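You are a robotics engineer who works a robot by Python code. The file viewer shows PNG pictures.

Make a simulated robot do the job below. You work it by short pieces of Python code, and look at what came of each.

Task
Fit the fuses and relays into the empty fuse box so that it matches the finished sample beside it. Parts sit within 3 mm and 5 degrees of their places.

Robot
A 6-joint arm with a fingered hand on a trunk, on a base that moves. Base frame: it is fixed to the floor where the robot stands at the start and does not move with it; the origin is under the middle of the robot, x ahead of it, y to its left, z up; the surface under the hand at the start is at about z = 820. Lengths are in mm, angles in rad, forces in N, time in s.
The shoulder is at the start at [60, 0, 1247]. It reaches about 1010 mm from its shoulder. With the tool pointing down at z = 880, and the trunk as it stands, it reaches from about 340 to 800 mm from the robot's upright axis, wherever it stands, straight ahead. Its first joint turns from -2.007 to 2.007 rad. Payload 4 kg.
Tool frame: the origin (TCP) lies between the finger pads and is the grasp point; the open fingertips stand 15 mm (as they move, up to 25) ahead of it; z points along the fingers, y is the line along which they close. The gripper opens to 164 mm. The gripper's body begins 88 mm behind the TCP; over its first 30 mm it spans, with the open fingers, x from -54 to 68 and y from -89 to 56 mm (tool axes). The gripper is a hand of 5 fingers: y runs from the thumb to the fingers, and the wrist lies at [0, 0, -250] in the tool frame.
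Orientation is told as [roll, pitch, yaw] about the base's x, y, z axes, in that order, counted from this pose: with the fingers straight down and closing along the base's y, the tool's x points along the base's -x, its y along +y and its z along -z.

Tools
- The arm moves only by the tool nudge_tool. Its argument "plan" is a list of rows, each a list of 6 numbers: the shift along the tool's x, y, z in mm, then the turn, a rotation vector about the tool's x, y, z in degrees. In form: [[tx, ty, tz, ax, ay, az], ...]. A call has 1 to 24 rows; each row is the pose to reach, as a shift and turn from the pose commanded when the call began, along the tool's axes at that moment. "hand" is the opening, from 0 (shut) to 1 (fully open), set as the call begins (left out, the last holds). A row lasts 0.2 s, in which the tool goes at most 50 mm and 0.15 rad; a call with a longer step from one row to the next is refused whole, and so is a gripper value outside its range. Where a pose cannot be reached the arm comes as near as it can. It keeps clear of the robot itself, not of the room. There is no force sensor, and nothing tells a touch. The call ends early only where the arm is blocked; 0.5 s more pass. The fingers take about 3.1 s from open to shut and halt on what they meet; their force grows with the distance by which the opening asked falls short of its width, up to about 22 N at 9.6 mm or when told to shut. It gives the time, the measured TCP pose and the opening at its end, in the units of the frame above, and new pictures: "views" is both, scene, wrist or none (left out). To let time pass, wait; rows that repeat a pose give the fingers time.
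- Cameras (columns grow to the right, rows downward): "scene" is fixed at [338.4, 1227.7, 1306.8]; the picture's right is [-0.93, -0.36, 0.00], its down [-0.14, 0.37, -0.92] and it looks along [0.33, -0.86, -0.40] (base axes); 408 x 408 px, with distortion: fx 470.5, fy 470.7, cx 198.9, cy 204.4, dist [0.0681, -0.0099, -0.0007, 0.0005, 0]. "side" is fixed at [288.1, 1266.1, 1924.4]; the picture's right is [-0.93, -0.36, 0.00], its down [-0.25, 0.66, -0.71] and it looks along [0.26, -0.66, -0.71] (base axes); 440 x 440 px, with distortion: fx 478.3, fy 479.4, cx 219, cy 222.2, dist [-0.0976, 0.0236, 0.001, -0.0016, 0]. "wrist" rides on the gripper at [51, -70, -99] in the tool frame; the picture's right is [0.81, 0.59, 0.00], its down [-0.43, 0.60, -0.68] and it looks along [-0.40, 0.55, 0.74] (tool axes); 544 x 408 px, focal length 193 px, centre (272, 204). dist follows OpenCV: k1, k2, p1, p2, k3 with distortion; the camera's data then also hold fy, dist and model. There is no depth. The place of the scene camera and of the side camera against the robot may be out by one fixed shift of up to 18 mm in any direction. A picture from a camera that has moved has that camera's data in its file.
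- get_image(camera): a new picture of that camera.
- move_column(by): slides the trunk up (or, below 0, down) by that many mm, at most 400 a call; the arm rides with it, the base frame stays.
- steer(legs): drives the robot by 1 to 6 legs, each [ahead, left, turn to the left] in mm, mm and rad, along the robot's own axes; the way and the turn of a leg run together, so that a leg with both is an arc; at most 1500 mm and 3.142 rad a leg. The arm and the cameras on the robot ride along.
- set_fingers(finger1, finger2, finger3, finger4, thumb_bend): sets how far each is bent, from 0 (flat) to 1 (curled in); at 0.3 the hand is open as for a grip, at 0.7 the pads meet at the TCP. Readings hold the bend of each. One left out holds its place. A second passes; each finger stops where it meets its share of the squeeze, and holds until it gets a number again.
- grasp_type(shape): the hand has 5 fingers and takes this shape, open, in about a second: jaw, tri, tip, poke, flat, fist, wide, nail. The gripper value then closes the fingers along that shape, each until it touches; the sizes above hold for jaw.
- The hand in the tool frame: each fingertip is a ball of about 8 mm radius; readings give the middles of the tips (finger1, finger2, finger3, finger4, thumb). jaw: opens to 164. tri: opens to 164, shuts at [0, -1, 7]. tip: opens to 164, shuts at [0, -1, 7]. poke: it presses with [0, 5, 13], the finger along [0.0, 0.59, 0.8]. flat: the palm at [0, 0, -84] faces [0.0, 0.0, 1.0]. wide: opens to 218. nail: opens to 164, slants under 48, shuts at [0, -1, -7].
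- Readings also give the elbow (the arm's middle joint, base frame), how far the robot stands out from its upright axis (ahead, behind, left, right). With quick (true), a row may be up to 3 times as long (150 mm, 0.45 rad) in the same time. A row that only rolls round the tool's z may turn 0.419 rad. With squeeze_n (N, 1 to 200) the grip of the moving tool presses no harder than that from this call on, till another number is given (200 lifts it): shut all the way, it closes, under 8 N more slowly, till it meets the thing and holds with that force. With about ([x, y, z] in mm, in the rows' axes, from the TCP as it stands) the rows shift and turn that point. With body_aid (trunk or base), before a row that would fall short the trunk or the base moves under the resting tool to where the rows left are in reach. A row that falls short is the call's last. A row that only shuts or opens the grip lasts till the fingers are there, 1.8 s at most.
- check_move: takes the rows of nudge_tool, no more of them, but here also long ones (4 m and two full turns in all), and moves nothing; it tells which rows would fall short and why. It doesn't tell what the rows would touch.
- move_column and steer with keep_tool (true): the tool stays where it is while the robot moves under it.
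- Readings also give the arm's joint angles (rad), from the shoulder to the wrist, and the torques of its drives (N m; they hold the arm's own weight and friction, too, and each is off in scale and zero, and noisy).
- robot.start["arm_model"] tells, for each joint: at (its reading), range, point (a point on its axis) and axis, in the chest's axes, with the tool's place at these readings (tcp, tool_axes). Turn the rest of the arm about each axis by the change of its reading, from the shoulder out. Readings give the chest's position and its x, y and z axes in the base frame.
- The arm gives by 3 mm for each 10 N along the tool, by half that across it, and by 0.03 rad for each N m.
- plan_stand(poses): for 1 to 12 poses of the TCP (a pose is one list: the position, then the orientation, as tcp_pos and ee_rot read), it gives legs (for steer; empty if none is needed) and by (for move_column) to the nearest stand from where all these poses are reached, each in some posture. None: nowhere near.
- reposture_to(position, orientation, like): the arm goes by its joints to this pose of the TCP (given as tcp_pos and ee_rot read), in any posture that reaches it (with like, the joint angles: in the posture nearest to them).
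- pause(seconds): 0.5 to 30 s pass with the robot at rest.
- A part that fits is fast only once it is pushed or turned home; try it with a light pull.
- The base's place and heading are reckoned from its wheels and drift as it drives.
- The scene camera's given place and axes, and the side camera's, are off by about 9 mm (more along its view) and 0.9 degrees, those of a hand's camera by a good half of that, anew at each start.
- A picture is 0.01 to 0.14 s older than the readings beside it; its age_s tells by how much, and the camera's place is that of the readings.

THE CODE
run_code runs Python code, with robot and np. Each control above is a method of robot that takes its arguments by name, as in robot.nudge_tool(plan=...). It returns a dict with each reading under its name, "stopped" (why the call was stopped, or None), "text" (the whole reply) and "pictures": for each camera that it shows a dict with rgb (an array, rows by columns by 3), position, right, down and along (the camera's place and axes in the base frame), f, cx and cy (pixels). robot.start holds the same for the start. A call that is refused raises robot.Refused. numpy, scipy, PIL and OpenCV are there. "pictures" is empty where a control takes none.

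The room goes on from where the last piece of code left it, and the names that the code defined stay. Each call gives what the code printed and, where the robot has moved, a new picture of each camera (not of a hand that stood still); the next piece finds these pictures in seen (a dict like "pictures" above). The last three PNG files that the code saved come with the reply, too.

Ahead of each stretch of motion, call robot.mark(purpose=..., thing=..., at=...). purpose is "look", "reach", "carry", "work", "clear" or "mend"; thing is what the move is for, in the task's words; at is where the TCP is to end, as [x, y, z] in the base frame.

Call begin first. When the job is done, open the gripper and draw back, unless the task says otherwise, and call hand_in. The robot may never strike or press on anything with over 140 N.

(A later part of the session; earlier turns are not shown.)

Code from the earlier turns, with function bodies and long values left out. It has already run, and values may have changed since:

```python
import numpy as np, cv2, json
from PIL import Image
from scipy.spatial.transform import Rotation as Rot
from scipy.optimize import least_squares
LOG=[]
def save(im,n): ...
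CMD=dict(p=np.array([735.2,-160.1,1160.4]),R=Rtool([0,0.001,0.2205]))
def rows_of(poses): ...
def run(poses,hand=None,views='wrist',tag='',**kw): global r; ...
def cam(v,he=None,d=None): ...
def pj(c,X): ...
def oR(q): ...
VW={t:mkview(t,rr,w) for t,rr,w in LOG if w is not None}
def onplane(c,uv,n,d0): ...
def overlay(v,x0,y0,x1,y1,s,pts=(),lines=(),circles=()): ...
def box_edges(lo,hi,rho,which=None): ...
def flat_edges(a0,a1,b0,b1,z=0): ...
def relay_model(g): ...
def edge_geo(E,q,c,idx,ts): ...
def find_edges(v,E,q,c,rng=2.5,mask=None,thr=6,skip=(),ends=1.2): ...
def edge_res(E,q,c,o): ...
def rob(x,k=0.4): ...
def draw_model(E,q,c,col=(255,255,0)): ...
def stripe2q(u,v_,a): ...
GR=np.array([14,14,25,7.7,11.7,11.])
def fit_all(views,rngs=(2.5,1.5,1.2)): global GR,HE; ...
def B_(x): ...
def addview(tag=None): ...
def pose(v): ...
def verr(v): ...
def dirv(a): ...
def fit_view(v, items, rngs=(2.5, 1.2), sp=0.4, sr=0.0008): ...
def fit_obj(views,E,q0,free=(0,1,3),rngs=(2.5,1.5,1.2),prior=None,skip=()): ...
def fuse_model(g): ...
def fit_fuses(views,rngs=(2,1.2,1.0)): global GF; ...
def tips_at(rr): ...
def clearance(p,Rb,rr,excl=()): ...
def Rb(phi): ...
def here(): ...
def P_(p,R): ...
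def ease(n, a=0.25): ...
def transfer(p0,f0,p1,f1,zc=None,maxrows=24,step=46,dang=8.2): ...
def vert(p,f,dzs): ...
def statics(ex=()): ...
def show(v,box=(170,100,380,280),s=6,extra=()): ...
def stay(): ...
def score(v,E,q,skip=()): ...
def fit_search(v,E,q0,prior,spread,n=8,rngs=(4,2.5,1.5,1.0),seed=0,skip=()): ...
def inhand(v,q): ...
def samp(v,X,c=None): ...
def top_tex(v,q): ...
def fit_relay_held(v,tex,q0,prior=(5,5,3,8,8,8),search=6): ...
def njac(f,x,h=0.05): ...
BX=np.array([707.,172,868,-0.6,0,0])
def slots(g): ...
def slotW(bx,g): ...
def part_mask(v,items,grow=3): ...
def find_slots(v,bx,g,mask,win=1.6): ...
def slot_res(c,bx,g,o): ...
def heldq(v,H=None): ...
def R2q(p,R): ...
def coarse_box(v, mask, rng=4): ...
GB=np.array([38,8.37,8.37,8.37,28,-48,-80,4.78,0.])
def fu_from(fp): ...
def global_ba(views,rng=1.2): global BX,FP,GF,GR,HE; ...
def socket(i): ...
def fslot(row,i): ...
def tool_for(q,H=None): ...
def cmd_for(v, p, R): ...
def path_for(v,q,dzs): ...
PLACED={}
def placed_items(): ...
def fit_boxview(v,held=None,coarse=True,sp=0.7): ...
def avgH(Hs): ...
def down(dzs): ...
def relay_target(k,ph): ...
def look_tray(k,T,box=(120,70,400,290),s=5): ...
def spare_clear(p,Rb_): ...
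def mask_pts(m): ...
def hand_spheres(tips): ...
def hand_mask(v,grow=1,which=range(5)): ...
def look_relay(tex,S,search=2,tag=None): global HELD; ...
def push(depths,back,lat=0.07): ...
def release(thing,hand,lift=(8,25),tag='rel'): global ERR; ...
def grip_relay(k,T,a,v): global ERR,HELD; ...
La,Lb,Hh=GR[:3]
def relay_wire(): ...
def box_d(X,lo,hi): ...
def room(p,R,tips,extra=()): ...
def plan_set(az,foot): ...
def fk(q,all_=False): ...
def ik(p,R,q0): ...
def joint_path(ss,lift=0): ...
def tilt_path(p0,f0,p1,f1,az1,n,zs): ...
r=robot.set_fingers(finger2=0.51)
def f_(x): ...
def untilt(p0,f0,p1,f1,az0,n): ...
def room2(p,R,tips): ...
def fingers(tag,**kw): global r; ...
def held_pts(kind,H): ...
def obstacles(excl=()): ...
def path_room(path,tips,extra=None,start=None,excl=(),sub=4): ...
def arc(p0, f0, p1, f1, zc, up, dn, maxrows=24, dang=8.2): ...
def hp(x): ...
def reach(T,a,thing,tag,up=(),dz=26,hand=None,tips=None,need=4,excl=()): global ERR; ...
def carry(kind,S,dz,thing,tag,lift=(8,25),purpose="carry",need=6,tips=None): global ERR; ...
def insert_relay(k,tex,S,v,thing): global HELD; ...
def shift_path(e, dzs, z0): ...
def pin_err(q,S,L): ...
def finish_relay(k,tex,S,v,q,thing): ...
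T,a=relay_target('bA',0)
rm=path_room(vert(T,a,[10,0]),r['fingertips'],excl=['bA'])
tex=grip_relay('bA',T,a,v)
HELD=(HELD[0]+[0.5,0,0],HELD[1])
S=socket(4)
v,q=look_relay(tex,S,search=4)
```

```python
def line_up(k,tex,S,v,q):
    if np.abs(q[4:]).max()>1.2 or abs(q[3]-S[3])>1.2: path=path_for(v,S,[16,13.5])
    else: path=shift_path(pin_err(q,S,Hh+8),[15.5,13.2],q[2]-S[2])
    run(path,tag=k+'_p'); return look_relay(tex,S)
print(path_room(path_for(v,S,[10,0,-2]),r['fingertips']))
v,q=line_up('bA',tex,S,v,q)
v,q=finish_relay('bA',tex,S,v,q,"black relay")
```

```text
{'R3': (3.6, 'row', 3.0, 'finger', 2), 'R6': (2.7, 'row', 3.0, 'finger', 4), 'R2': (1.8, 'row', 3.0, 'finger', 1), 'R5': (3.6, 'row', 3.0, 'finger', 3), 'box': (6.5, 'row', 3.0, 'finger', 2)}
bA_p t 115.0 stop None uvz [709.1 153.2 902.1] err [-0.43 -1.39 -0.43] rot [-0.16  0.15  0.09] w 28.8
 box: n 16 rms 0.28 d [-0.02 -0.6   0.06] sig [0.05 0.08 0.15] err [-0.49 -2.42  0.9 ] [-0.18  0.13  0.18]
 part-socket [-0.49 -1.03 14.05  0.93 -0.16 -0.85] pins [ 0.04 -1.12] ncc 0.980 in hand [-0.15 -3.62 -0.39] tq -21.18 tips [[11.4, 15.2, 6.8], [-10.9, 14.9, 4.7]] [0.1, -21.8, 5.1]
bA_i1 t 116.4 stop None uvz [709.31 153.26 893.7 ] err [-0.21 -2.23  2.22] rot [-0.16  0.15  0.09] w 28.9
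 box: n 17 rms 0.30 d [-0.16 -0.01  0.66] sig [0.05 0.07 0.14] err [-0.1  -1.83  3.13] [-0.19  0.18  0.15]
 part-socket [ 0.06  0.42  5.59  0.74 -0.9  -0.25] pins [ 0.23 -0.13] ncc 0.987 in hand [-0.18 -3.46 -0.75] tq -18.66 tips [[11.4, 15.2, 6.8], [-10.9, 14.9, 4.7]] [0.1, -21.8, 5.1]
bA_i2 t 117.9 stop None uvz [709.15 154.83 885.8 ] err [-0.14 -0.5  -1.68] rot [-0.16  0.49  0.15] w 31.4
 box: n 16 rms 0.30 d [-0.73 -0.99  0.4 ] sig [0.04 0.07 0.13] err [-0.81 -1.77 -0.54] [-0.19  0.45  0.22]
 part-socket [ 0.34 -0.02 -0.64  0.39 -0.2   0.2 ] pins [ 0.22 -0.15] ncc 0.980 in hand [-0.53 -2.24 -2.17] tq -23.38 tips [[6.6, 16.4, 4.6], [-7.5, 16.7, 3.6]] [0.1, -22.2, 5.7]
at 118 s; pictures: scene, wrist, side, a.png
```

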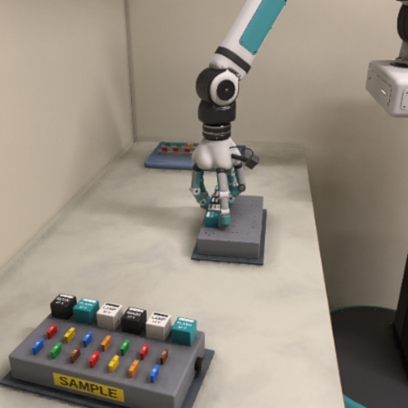

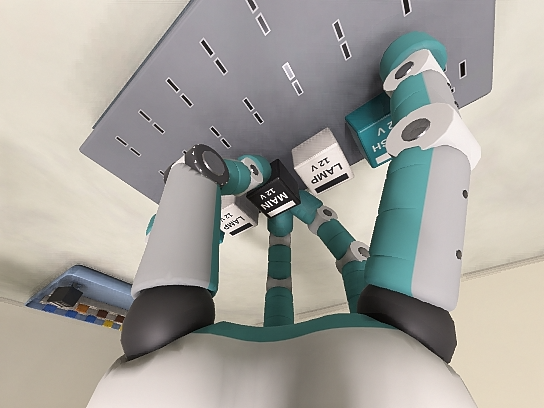

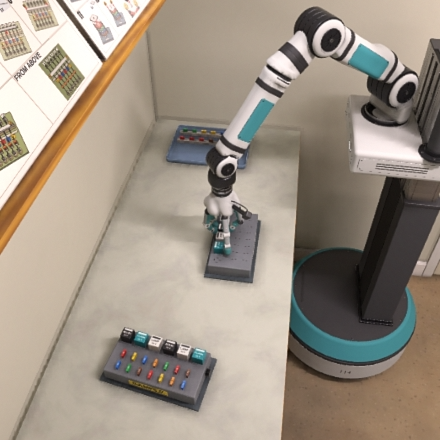

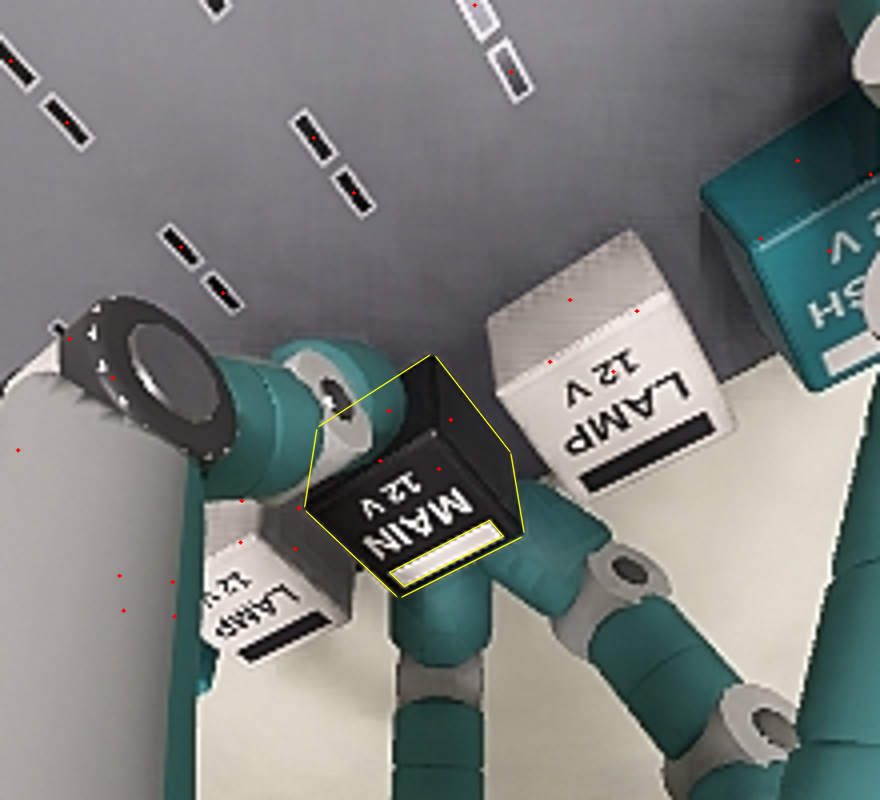

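```python
PLACED['R4']=('R',socket(4))
T,a=relay_target('bB',0); print(T,a,clearance(T,Rb(a),31,excl=['bB']),spare_clear(T,Rb(a)))
release("black relay",0.28,lift=(8,26),tag='bA_r')
reach(T,a,"black relay",'bB_h'); print(r['fingertips'])
v,q=look_tray('bB',T)
```

```text
[ 704.94 -298.32  858.68] -123.42051401980676 {'o1': (7.7, 2)} {}
bA_r t 119.8 stop None uvz [708.29 153.69 914.1 ] err [-1.01 -1.63  0.62] rot [-0.05  0.09  0.09] w 45.0
 path 16 0 {'R6': (5.2, 'row', 3.0, 'finger', 3)}
bB_h t 123.5 stop None uvz [ 704.03 -298.98  884.7 ] err [-1.61 -1.96  0.62] rot [-0.17  0.05 -0.07] w 45.1
[[112.3, -35.8, -10.8], [18.0, 24.8, 7.5], [-17.9, 24.8, 5.8], [-111.1, -35.2, -8.7], [0.2, -30.9, 7.1]]
 tray (262, np.float64(0.22040131247882166)) d [0.8  0.64 0.09] err [-1.14 -1.47  0.95] [-0.13  0.03 -0.11] tool-T [-0.44 -0.17 26.35] | part moved [-0.03 -0.02  1.23] (92, 0.18) score 65
at 124 s; pictures: scene, wrist, side, a.png
```

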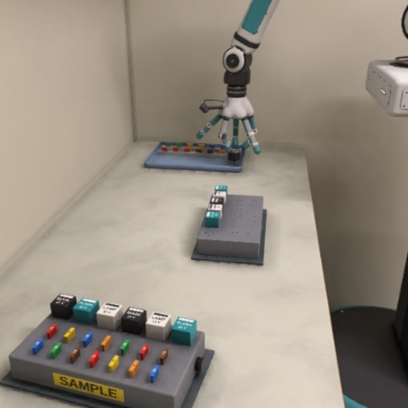

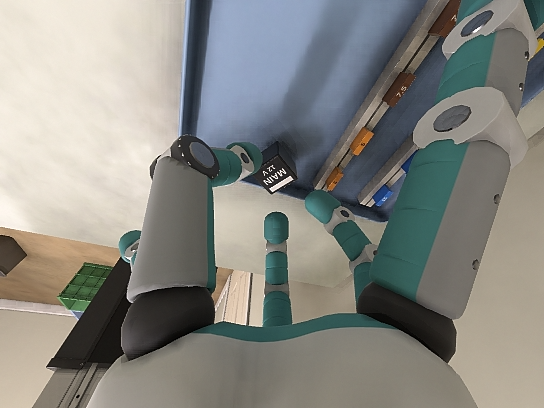

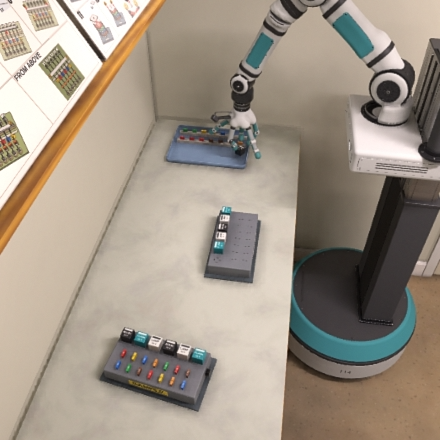

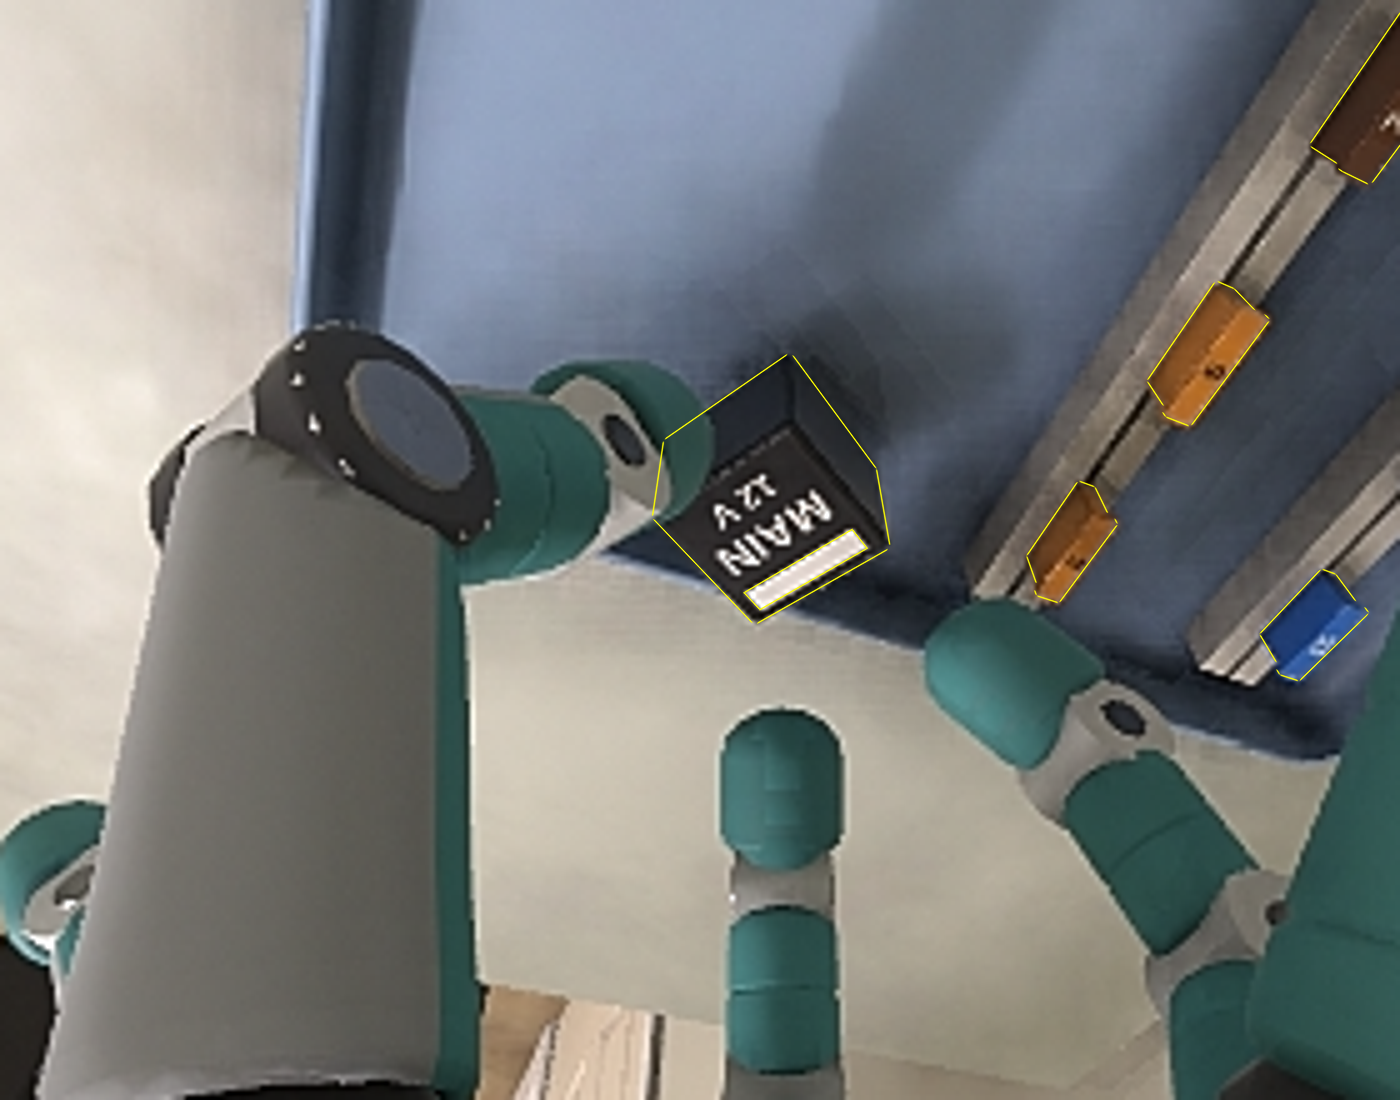

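```python
import inspect
tex=grip_relay('bB',T,a,v); HELD=(HELD[0]+[0.3,-0.4,0],HELD[1]); S=socket(1); carry('R',S,20,"black relay",'bB_t'); v,q=look_relay(tex,S,search=4)
```

```text
bB_g t 125.4 stop None uvz [ 703.35 -296.98  858.4 ] err [-2.72 -0.13  0.96] rot [-0.13  0.02  0.05] w 45.1
 tray (203, np.float64(0.17547408161011405)) d [ 0.84 -0.09 -0.02] err [-1.54 -0.5   1.22] [-0.11  0.06  0.04] tool-T [-0.4   0.97 -0.03] | part moved [-0.06 -0.01  1.02] (106, 0.17) score 69
bB_c t 126.7 stop None uvz [ 703.35 -296.98  858.3 ] err [-2.72 -0.13  0.86] rot [-0.13  0.02  0.05] w 30.0
 path 19 rows, top 20 10 0 {'R3': (7.6, 'row', 12.8, 'finger', 6), 'R2': (6.2, 'row', 13.8, 'finger', 6)}
bB_t t 131.8 stop None uvz [708.73 265.69 907.  ] err [-1.4  -1.56 -0.54] rot [-0.07 -0.05  0.1 ] w 24.8
 box: n 28 rms 0.08 d [-0.03 -0.65 -0.37] sig [0.07 0.13 0.21] err [-0.31 -2.32  0.17] [-0.05 -0.03  0.08]
 part-socket [-0.86  5.28 23.79 -3.44 -3.07  0.73] pins [-1.43  3.4 ] ncc 0.153 in hand [ 7.3  -4.36 -5.86] tq -24.2 tips [[25.1, 17.7, 9.5], [-8.5, 1.1, -2.5]] [0.6, -9.3, 0.4]
at 132 s; pictures: scene, wrist, side, a.png
```

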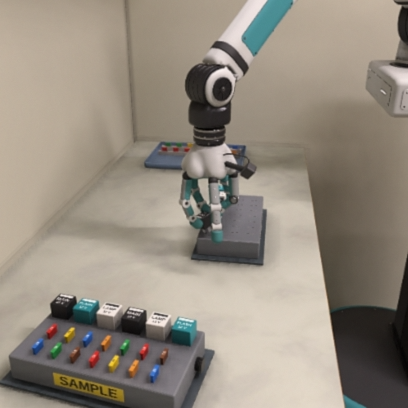

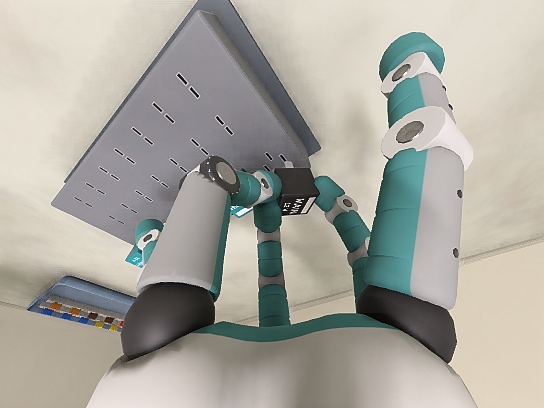

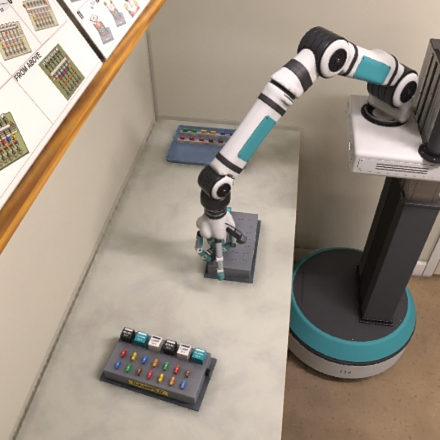

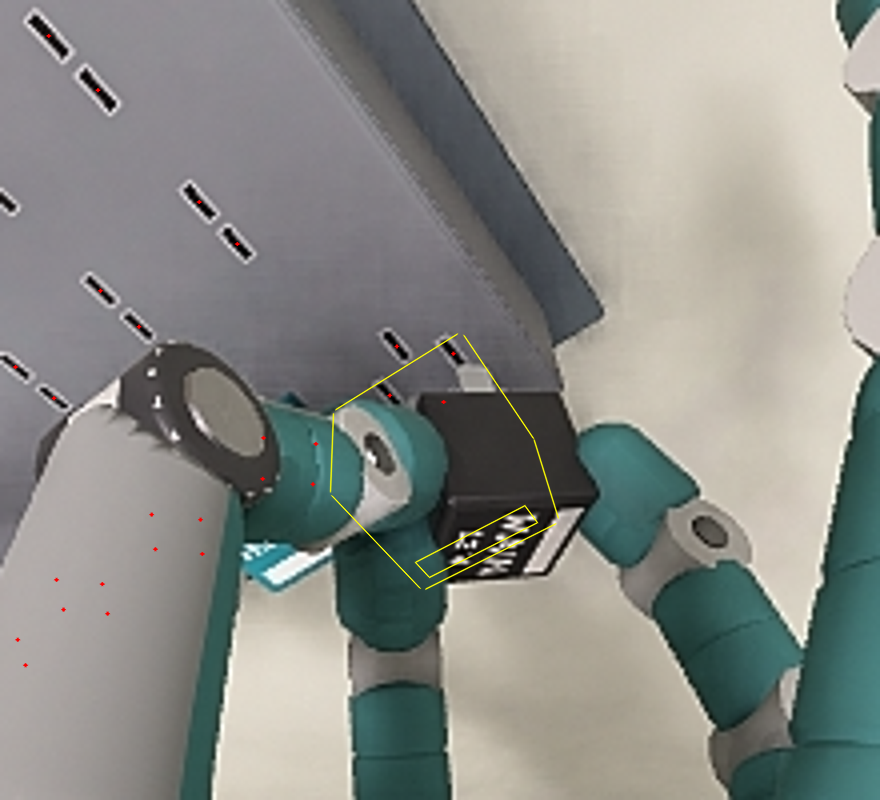

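```python
w=robot.get_image(camera='wrist'); print(w['fingertips'] if 'fingertips' in w else w.keys())
v=VW['bB_t']
save(overlay(v,255,150,335,230,11),'a.png')
sc=robot.get_image(camera='scene')['pictures']['scene']
save(np.array(Image.fromarray(sc['rgb'][170:270,160:260]).resize((900,900),Image.BICUBIC)),'b.png')
for t,rr,_ in LOG[-45:]:
    print(t,rr['time'],rr['gripper_width'],rr['bend'],rr['fingertips'][1:3],rr['fingertips'][4])
```

```text
dict_keys(['stopped', 'text', 'taken', 'pictures'])
tB_p 39.1 28.8 [0.27, 0.65, 0.65, 0.27, 0.63] [[12.4, 17.1, 6.1], [-10.9, 16.5, 5.5]] [-1.1, -21.6, 6.1]
tB_i1 40.5 28.9 [0.27, 0.65, 0.65, 0.27, 0.63] [[12.4, 17.1, 6.1], [-10.9, 16.5, 5.5]] [-1.1, -21.6, 6.1]
tB_i2 42.2 29.2 [0.27, 0.66, 0.66, 0.27, 0.63] [[8.7, 16.5, 5.4], [-8.2, 16.5, 5.0]] [-0.3, -20.5, 5.4]
tB_r 44.1 46.2 [0.0, 0.59, 0.59, 0.0, 0.59] [[18.0, 25.2, 6.1], [-18.1, 25.0, 5.7]] [-0.7, -31.4, 6.4]
tA_h 47.7 46.2 [0.0, 0.59, 0.59, 0.0, 0.59] [[18.0, 25.2, 6.1], [-18.1, 25.0, 5.7]] [-0.7, -31.4, 6.4]
tA_g 48.8 46.2 [0.0, 0.59, 0.59, 0.0, 0.59] [[18.0, 25.2, 6.1], [-18.1, 25.0, 5.7]] [-0.7, -31.4, 6.4]
tA_c 50.1 29.6 [0.13, 0.65, 0.65, 0.15, 0.63] [[8.9, 17.5, 5.8], [-10.2, 17.5, 5.2]] [-0.4, -19.5, 5.5]
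tA_t 54.2 26.0 [0.27, 0.6, 0.73, 0.26, 0.66] [[29.6, 12.4, 7.3], [-7.9, 4.2, -0.9]] [-0.6, -7.3, -0.9]
m1 59.6 25.6 [0.27, 0.6, 0.73, 0.26, 0.66] [[30.0, 12.3, 7.0], [-7.6, 4.4, -0.2]] [0.2, -6.0, -1.7]
m2 60.6 24.4 [0.27, 0.59, 0.73, 0.26, 0.66] [[26.3, 16.2, 9.4], [-9.5, 2.7, -1.2]] [0.2, -6.0, -1.7]
m3 62.3 77.9 [0.27, 0.51, 0.72, 0.26, 0.67] [[28.6, 37.5, 6.8], [-6.6, 6.9, -0.9]] [0.2, -3.5, -2.3]
m4 63.3 77.9 [0.27, 0.51, 0.72, 0.26, 0.67] [[28.6, 37.5, 6.8], [-6.6, 6.9, -0.9]] [0.2, -3.5, -2.3]
m5 68.4 77.9 [0.27, 0.51, 0.72, 0.26, 0.67] [[28.6, 37.5, 6.8], [-6.6, 6.9, -0.9]] [0.2, -3.5, -2.3]
m6 69.5 97.5 [0.02, 0.61, 0.62, 0.08, 0.57] [[16.4, 20.8, 6.3], [-14.8, 20.2, 6.7]] [-0.1, -36.5, 7.3]
m7 70.6 97.6 [0.01, 0.62, 0.62, 0.05, 0.56] [[14.4, 19.9, 6.8], [-14.8, 20.2, 6.7]] [-0.1, -36.5, 7.3]
m8 71.8 98.1 [0.01, 0.63, 0.64, 0.05, 0.62] [[8.8, 14.8, 10.6], [-8.9, 15.2, 10.7]] [0.6, -23.8, 7.6]
tA_t2 74.3 98.2 [0.01, 0.63, 0.63, 0.05, 0.62] [[9.5, 15.2, 11.9], [-8.9, 15.2, 10.7]] [0.3, -24.1, 6.4]
tA_p 75.1 98.2 [0.01, 0.63, 0.63, 0.05, 0.62] [[9.5, 15.2, 11.9], [-8.9, 15.2, 10.7]] [0.3, -24.1, 6.4]
tA_i1 76.6 98.1 [0.01, 0.64, 0.65, 0.05, 0.62] [[9.3, 11.6, 10.8], [-8.9, 13.1, 10.1]] [-0.5, -28.8, 7.6]
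tA_i2 77.9 98.1 [0.01, 0.64, 0.64, 0.05, 0.62] [[8.0, 14.4, 11.4], [-8.5, 13.5, 9.6]] [0.0, -23.4, 5.9]
tA_s 78.8 98.7 [0.01, 0.64, 0.65, 0.05, 0.65] [[7.5, 13.7, 9.5], [-7.8, 14.0, 9.6]] [0.6, -25.6, 10.9]
tA_o 80.6 50.4 [0.0, 0.58, 0.58, 0.0, 0.57] [[19.0, 25.6, 6.0], [-18.7, 26.7, 7.3]] [-0.1, -34.3, 7.1]
tA_pr 83.7 0.2 [0.18, 0.68, 0.7, 0.23, 0.7] [[4.3, 2.0, 9.5], [-6.6, 2.6, 8.3]] [-0.3, -5.3, 6.3]
tA_up 84.8 0.2 [0.19, 0.67, 0.7, 0.27, 0.7] [[5.4, 3.2, 10.3], [-6.2, 3.6, 7.2]] [-0.3, -5.3, 6.3]
wB_h 88.5 44.9 [0.0, 0.59, 0.59, 0.0, 0.59] [[17.5, 24.7, 6.1], [-17.7, 24.8, 6.6]] [0.1, -31.1, 6.9]
wB_g 89.6 44.9 [0.0, 0.59, 0.59, 0.0, 0.59] [[17.5, 24.7, 6.1], [-17.7, 24.8, 6.6]] [0.1, -31.1, 6.9]
wB_c 90.9 27.8 [0.13, 0.64, 0.64, 0.16, 0.64] [[10.6, 18.2, 5.2], [-11.0, 17.7, 5.9]] [-0.7, -19.9, 5.8]
wB_t 95.2 27.9 [0.19, 0.65, 0.64, 0.27, 0.63] [[11.0, 17.6, 5.3], [-11.5, 16.9, 5.9]] [-0.7, -21.3, 5.9]
wB_p 96.2 27.5 [0.19, 0.64, 0.64, 0.27, 0.63] [[12.4, 16.8, 6.3], [-11.5, 16.9, 5.9]] [-0.7, -21.3, 5.9]
wB_p0 96.7 27.5 [0.19, 0.64, 0.64, 0.27, 0.63] [[12.4, 16.8, 6.3], [-11.5, 16.9, 5.9]] [-0.7, -21.3, 5.9]
wB_i1 98.0 28.8 [0.18, 0.65, 0.64, 0.27, 0.63] [[11.4, 15.3, 5.4], [-12.2, 17.5, 5.0]] [-0.7, -21.3, 5.9]
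wB_i2 99.6 28.8 [0.18, 0.65, 0.65, 0.27, 0.63] [[7.5, 18.4, 4.3], [-9.0, 18.1, 4.6]] [0.3, -20.1, 5.8]
wB_r 101.7 46.9 [0.1, 0.59, 0.59, 0.0, 0.58] [[18.1, 24.8, 6.6], [-18.0, 24.6, 6.7]] [0.0, -30.2, 6.5]
bA_h 105.6 46.9 [0.1, 0.59, 0.59, 0.0, 0.58] [[18.1, 24.8, 6.6], [-18.0, 24.6, 6.7]] [0.0, -30.2, 6.5]
bA_g 107.2 46.9 [0.1, 0.59, 0.59, 0.0, 0.58] [[18.1, 24.8, 6.6], [-18.0, 24.6, 6.7]] [0.0, -30.2, 6.5]
bA_c 108.7 29.1 [0.18, 0.66, 0.66, 0.16, 0.62] [[9.2, 15.5, 6.0], [-8.5, 17.3, 4.8]] [0.1, -21.8, 5.1]
bA_t 113.4 28.8 [0.27, 0.65, 0.65, 0.26, 0.62] [[11.4, 15.2, 6.8], [-10.9, 14.9, 4.7]] [0.1, -21.8, 5.1]
bA_p 115.0 28.8 [0.27, 0.65, 0.65, 0.26, 0.62] [[11.4, 15.2, 6.8], [-10.9, 14.9, 4.7]] [0.1, -21.8, 5.1]
bA_i1 116.4 28.9 [0.27, 0.65, 0.65, 0.26, 0.62] [[11.4, 15.2, 6.8], [-10.9, 14.9, 4.7]] [0.1, -21.8, 5.1]
bA_i2 117.9 31.4 [0.27, 0.66, 0.66, 0.26, 0.62] [[6.6, 16.4, 4.6], [-7.5, 16.7, 3.6]] [0.1, -22.2, 5.7]
bA_r 119.8 45.0 [0.0, 0.59, 0.59, 0.04, 0.59] [[18.0, 24.8, 7.5], [-17.9, 24.8, 5.8]] [0.2, -30.9, 7.1]
bB_h 123.5 45.1 [0.0, 0.59, 0.59, 0.0, 0.59] [[18.0, 24.8, 7.5], [-17.9, 24.8, 5.8]] [0.2, -30.9, 7.1]
bB_g 125.4 45.1 [0.0, 0.59, 0.59, 0.0, 0.59] [[18.0, 24.8, 7.5], [-17.9, 24.8, 5.8]] [0.2, -30.9, 7.1]
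bB_c 126.7 30.0 [0.16, 0.65, 0.66, 0.15, 0.63] [[9.0, 17.2, 4.9], [-8.6, 17.0, 4.7]] [-0.5, -19.6, 5.6]
bB_t 131.8 24.8 [0.27, 0.59, 0.74, 0.16, 0.66] [[25.1, 17.7, 9.5], [-8.5, 1.1, -2.5]] [0.6, -9.3, 0.4]
at 132 s; pictures: a.png, b.png
```

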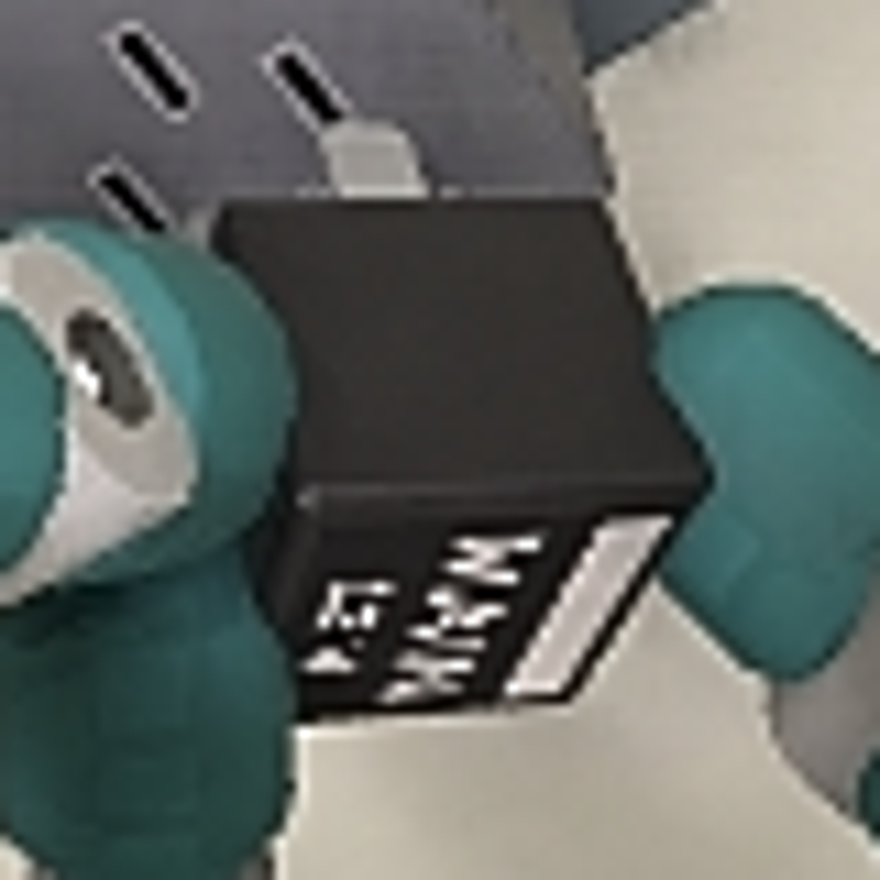

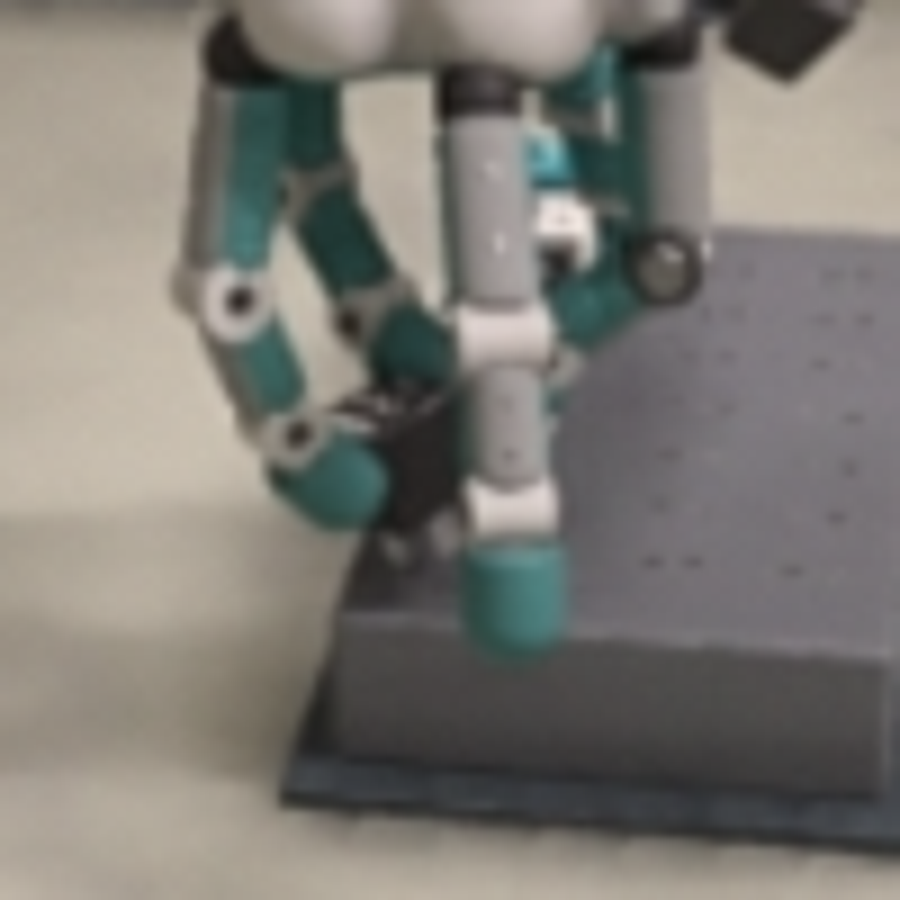

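```python
c=cam(v)
px=(np.array([[308,495],[714,478],[580,704],[220,203],[607,199]],float)+.5)/11-.5+[255,150]
best=[]
for s_ in(1,-1):
    X=np.array([[-GR[0],s_*GR[1],0],[GR[0],s_*GR[1],0],[GR[0],-s_*GR[1],0],[-GR[0],s_*GR[1],-GR[2]],[GR[0],s_*GR[1],-GR[2]]])
    for y0 in(-60,0,60):
        f=lambda x:(pj(c,X@oR(x).T+x[:3])-px).ravel()
        s=least_squares(f,S+[0,0,20,y0,0,0]); best.append((s.cost,s_,s.x))
best.sort(key=lambda t:t[0]); print(best[0],best[-1])
q0=best[0][2]
vv=dict(v,mask=hand_mask(v,2,[4,2]))
q,ncc,sc_,sig=fit_relay_held(vv,tex,q0,search=1); print(q,q-S,ncc,sc_,sig)
H=inhand(v,q); print(H[0],H[1])
p,R=pose(v)
tipsW=np.array(r['fingertips'])@R.T+p
print('tips in relay frame',(tipsW-q[:3])@oR(q))
print('tool',p,here())
save(overlay(v,255,150,335,230,11,[],draw_model(relay_model(GR),q,cam(v))),'a.png')
```

```text
(np.float64(0.2801340775184523), 1, array([725.49, 271.92, 904.09,  44.28,  12.23,  12.68])) (np.float64(15.146017735221228), -1, array([728.09, 269.56, 898.87,  89.34,  75.39, -26.82]))
[723.69 272.64 906.75  43.77  14.11  13.42] [17.24  5.59 16.99 44.04 14.11 13.42] 0.871663510799408 71.60891903090403 [0.14 0.07 0.16 0.24 0.15 0.23]
[ 7.99 13.71  0.99] [[ 0.71  0.71 -0.01]
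 [ 0.67 -0.66  0.34]
 [ 0.23 -0.24 -0.94]]
tips in relay frame [[  28.53   85.42  -18.52]
 [  16.74    7.37   -6.84]
 [ -20.89   -2.42   -0.79]
 [-107.76  -44.68  -13.81]
 [ -20.73   10.21   -7.1 ]]
tool [709.82 264.93 907.71] (array([709.43, 265.86, 908.34]), np.float64(-1.2550169585357602))
at 132 s; pictures: a.png
```

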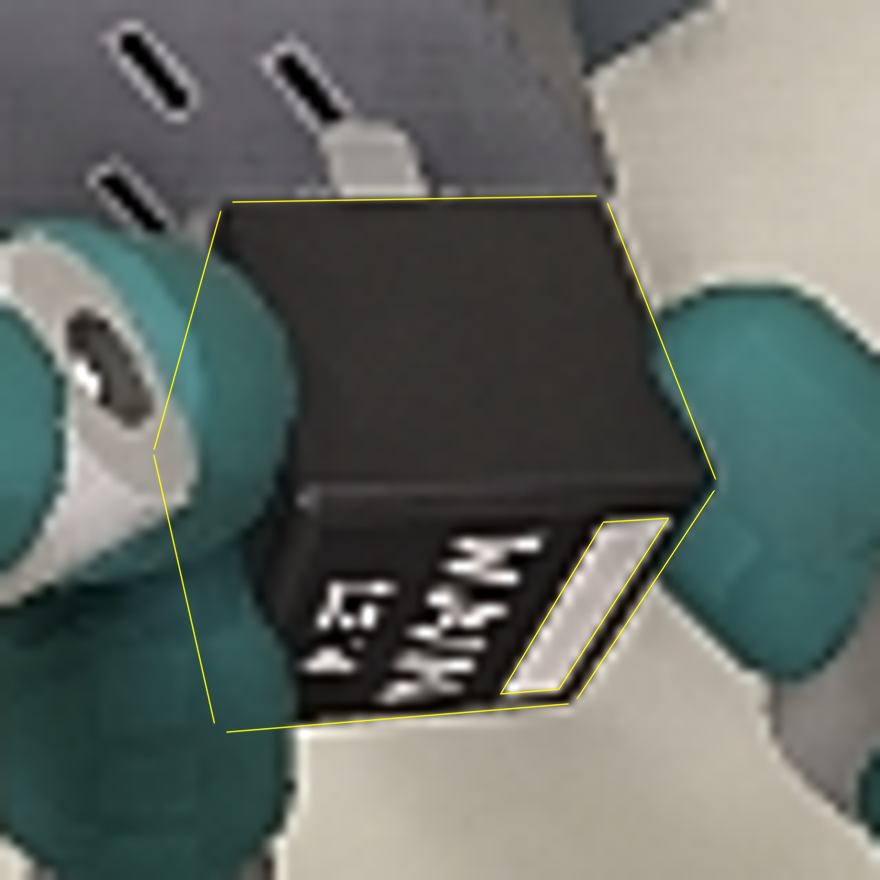

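```python
HELD=H; ERR=verr(v)[0]
from scipy.spatial.transform import Slerp
def mendpath(v,q,qt,n,lift=4):
    sl=Slerp([0,1],Rot.from_matrix([oR(q),oR(qt)])); out=[]
    for k in range(1,n+1):
        t=k/n; s_=t*t*(3-2*t)*0.35+0.65*t
        pos=q[:3]+(qt[:3]-q[:3])*np.array([s_,s_**2,min(1,2*s_)])+[0,0,lift*np.sin(np.pi*t)]
        out.append(cmd_for(v,*tool_for(R2q(pos,sl(s_).as_matrix()))))
    return out
path=mendpath(v,q,S+[0,0,18,0,0,0],8)
tips=np.array(r['fingertips']); tips2=tips.copy(); tips2[3]=[-89,-29,5]
print(path_room(path,tips2,held_pts('R',HELD)))
print('down',path_room(path_for(v,S,[10,5,0]),tips2,None,start=path[-1]))
print(robot.check_move(plan=rows_of(path+path_for(v,S,[0])))['text'][:600])
print(np.round(rows_of(path),1))
```

```text
{'box': (5.7, 'row', 0.2, 'finger', 6)}
down {'box': (-2.2, 'row', 3.0, 'finger', 4), 'R2': (7.6, 'row', 3.0, 'finger', 3)}
every row is in reach
fingertips at the last pose, as now bent (base frame): [[642.0, 505.0, 871.0], [645.0, 427.0, 883.0], [610.0, 409.0, 888.0], [535.0, 349.0, 876.0], [608.0, 421.0, 883.0]]
[[  0.9  -2.2  -1.4  -1.8  -0.8   4.2]
 [  2.   -4.9  -2.5  -4.   -1.8   9.5]
 [  3.1  -7.8  -3.1  -6.5  -2.9  15.5]
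 [  4.1 -10.6  -3.   -9.1  -4.   21.8]
 [  4.8 -13.2  -2.  -11.8  -5.2  28.1]
 [  5.3 -15.4  -0.5 -14.3  -6.3  34.1]
 [  5.5 -17.2   1.5 -16.5  -7.3  39.4]
 [  5.5 -18.5   3.5 -18.3  -8.1  43.6]]
at 132 s; pictures: scene, wrist, side
```

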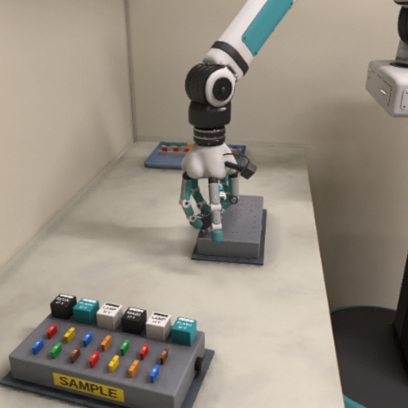

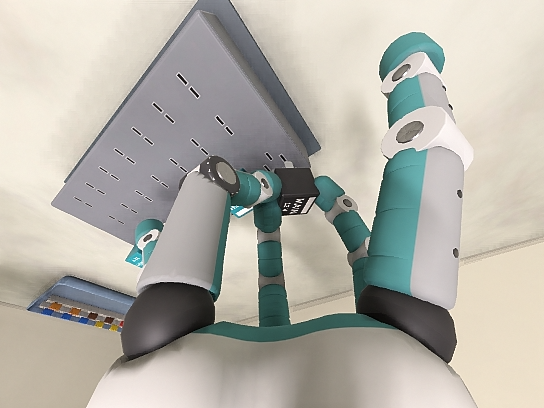

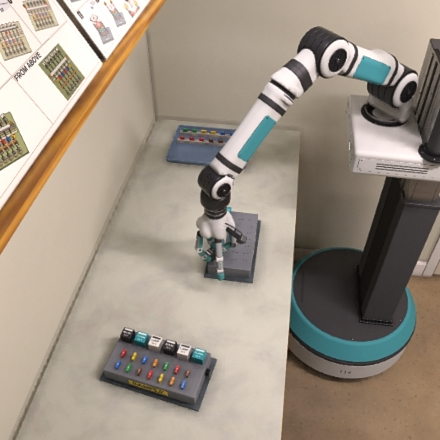

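```python
robot.mark(purpose="mend",thing="black relay",at=[float(x) for x in path[-1][0]])
run(path,tag='bB_m1')
def look_relay2(tex,S,search=2):
    global HELD
    v=addview(); fit_boxview(v,('R',heldq(v)))
    vv=dict(v,mask=hand_mask(v,2,[4,2]))
    q,ncc,sc_,sig=fit_relay_held(vv,tex,heldq(v),search=search); HELD=inhand(v,q)
    tip=q[:3]+oR(q)@[0,0,-GR[2]-11]
    print(' part-socket',q-S,'pins',(tip-S[:3])[:2],'ncc %.3f'%ncc,sc_,'in hand',HELD[0],'tq',r['joint torques'][1],'tips',r['fingertips'])
    save(overlay(v,200,90,380,250,5,[(x,(255,0,0)) for x in pj(cam(v),slotW(BX,GB))],draw_model(relay_model(GR),q,cam(v))),'a.png')
    return v,q
v,q=look_relay2(tex,S,3)
```

```text
bB_m1 t 133.9 stop None uvz [692.14 272.17 904.6 ] err [ 0.4  -0.98  0.6 ] rot [ 0.1  -0.15 -0.11] w 22.1
 box: n 2 rms 0.14 d [-0.61 -0.13 -0.49] sig [0.16 0.34 0.34] err [-0.84 -1.04  0.58] [-0.01 -0.15 -0.09]
 part-socket [ 13.99 -22.5    4.96   0.96  -9.32  -0.73] pins [ 14.51 -28.29] ncc 0.352 12.144011959293803 in hand [ 1.8  34.69 22.86] tq -23.66 tips [[88.7, -30.2, 4.2], [16.0, 21.5, 9.1], [-12.8, -0.5, -1.1], [-94.0, -31.6, 2.1], [-0.1, -9.3, 1.0]]
at 134 s; pictures: scene, wrist, side, a.png
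```

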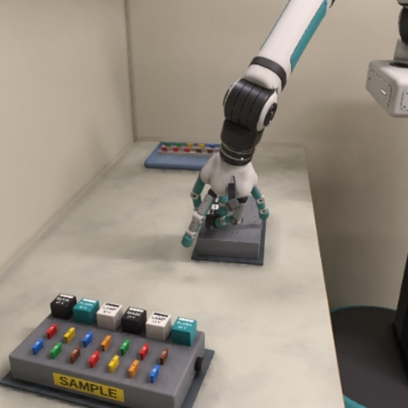

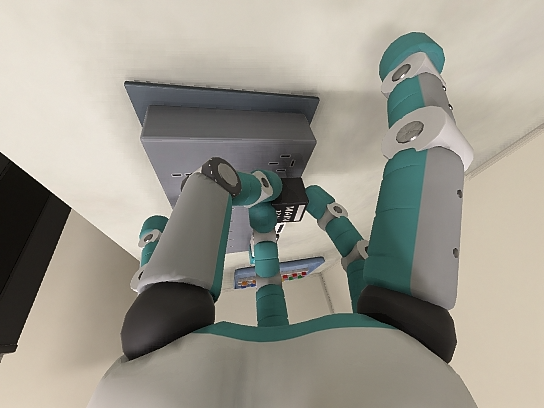

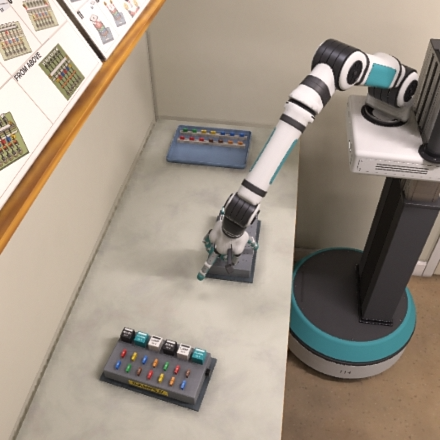

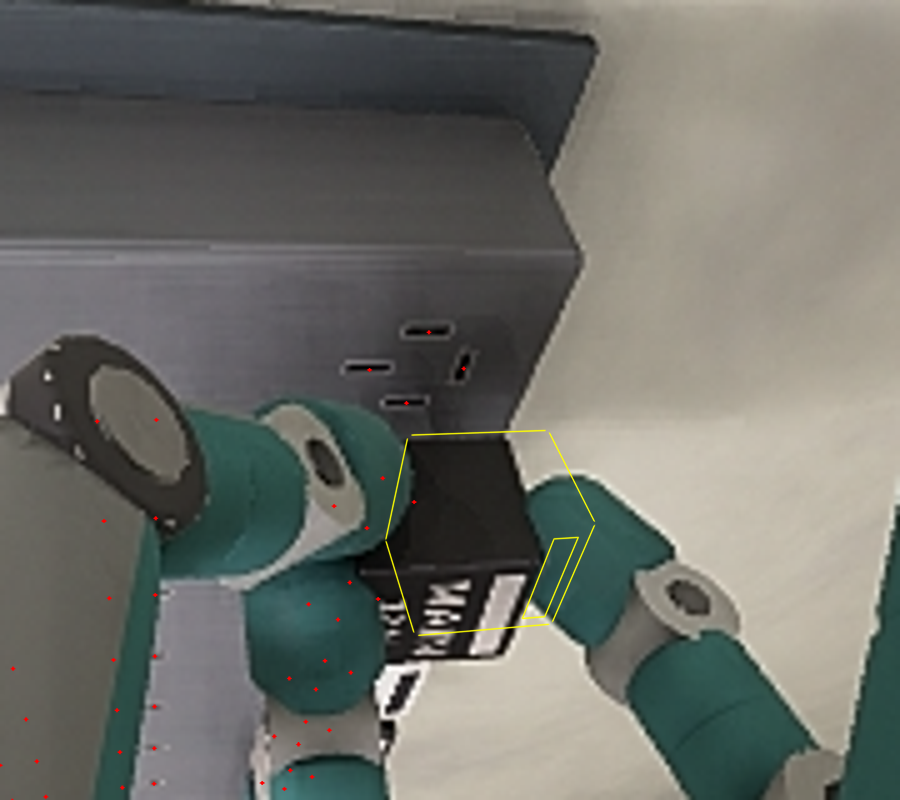

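```python
save(overlay(v,255,160,335,240,11),'a.png')
sc=robot.get_image(camera='scene')['pictures']['scene']
save(np.array(Image.fromarray(sc['rgb'][175:255,180:260]).resize((880,880),Image.BICUBIC)),'b.png')
w=robot.get_image(camera='wrist')['pictures']['wrist']
save(overlay(w,255,160,335,240,11),'c.png'); print(r['bend'],w.get('age_s'))
```

```text
[0.27, 0.6, 0.73, 0.23, 0.66] 0.036
at 134 s; pictures: a.png, b.png, c.png
```

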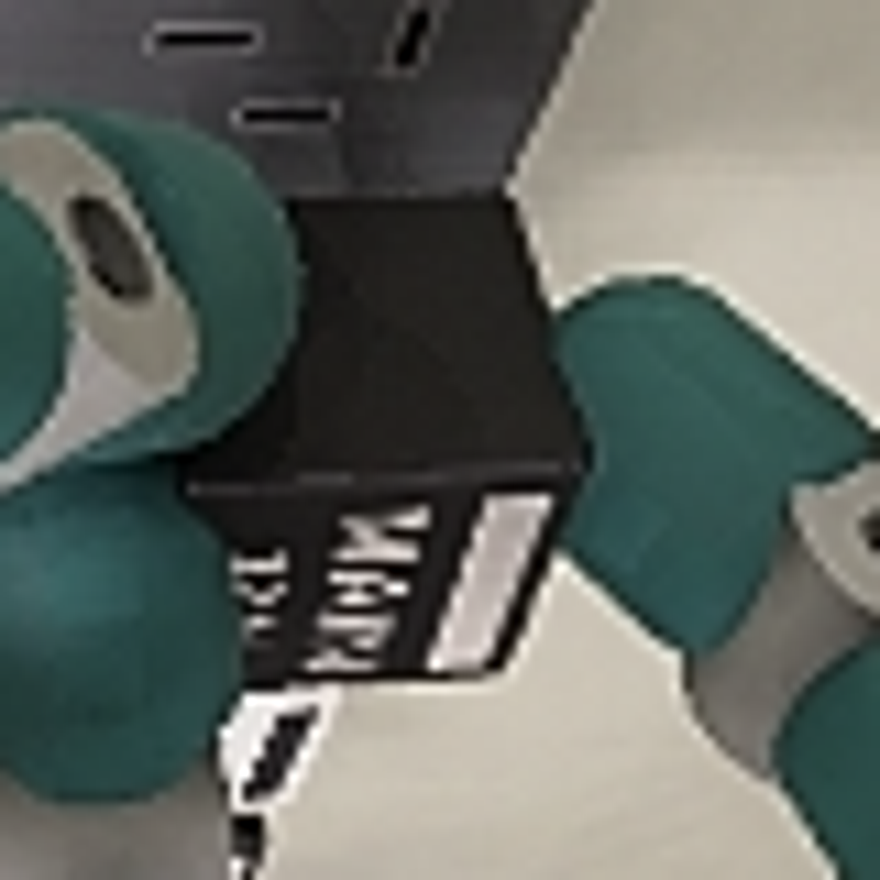

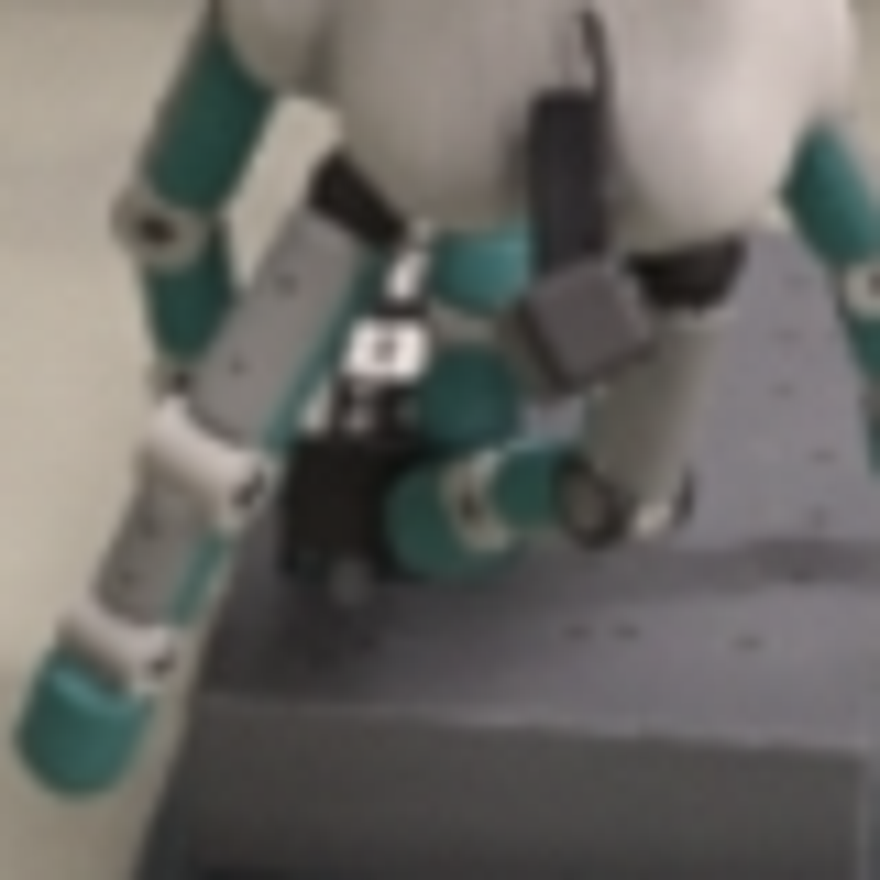

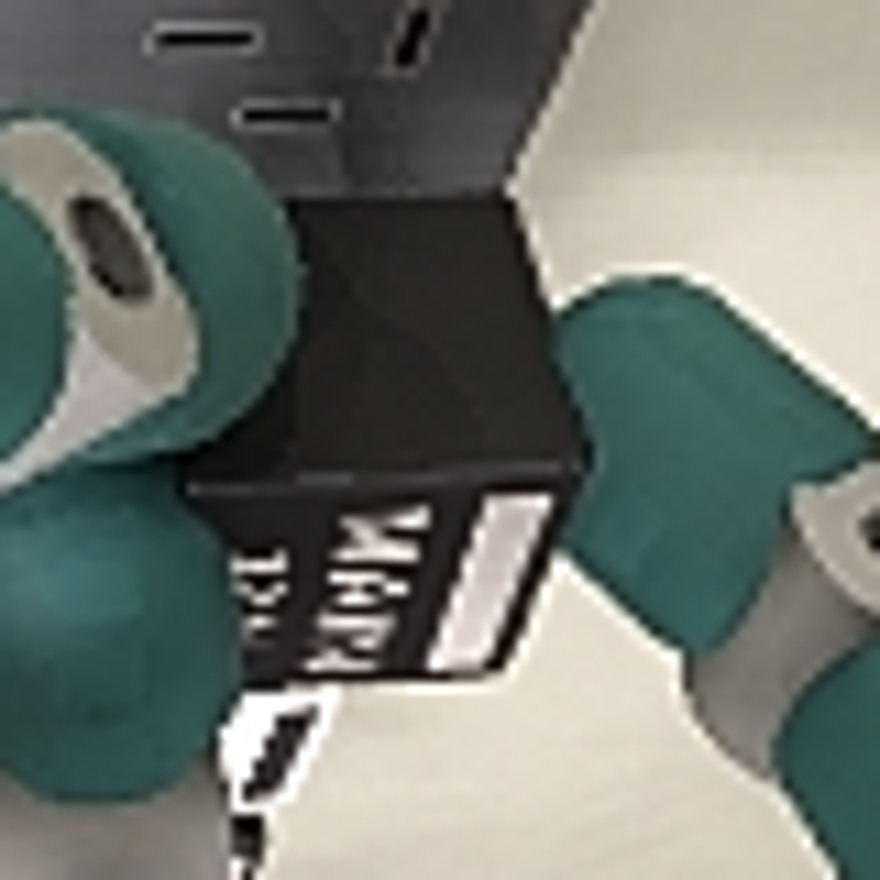

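```python
def corner_fit(v,pts,X,q0,org=(255,160),s=11):
    px=(np.array(pts,float)+.5)/s-.5+org; c=cam(v)
    s_=least_squares(lambda x:(pj(c,np.array(X)@oR(x).T+x[:3])-px).ravel(),q0); return s_.x,s_.cost
g=GR
q0,cs=corner_fit(v,[[182,488],[592,462],[502,676],[513,194],[486,496],[552,493],[482,665],[427,671]],
  [[-g[0],g[1],0],[g[0],g[1],0],[g[0],-g[1],0],[g[0],g[1],-g[2]],[g[3],g[5],0],[g[4],g[5],0],[g[4],-g[5],0],[g[3],-g[5],0]],S+[0,-5,18,0,0,0])
print(q0-S,cs)
vv=dict(v,mask=hand_mask(v,2,[4,2]))
b=fit_search(vv,relay_model(GR),q0,(3,3,3,4,4,4),np.array([.3,.3,.3,1,1,1]),n=6,rngs=(2,1.2,1.0)); q=b[0]; print(q-S,b[1:])
H=inhand(v,q); p,R=pose(v); print(H[0])
print('tips in relay frame',(np.array(r['fingertips'])@R.T+p-q[:3])@oR(q))
print('pins',pin_err(q,S,Hh+11),(q[:3]+oR(q)@[0,0,-Hh-11]))
save(overlay(v,255,160,335,240,11,[],draw_model(relay_model(GR),q,cam(v))),'a.png')
```

```text
[ -4.13 -10.11  17.98   4.18  -4.19  -3.55] 0.6437826613990054
[-4.07 -9.73 17.93  3.95 -3.87 -3.76] (np.float64(58.28487110791068), 77, array([0.32, 0.55, 0.39, 0.7 , 0.69, 0.62]))
[-2.21 18.56  3.34]
tips in relay frame [[  37.81   94.96  -14.  ]
 [  16.52    8.65   -5.08]
 [ -20.82    7.86   -0.26]
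 [-101.51  -23.2   -10.01]
 [ -16.5    22.19   -4.63]]
pins [ -1.57 -11.99] [704.88 255.05 872.08]
at 134 s; pictures: a.png
```

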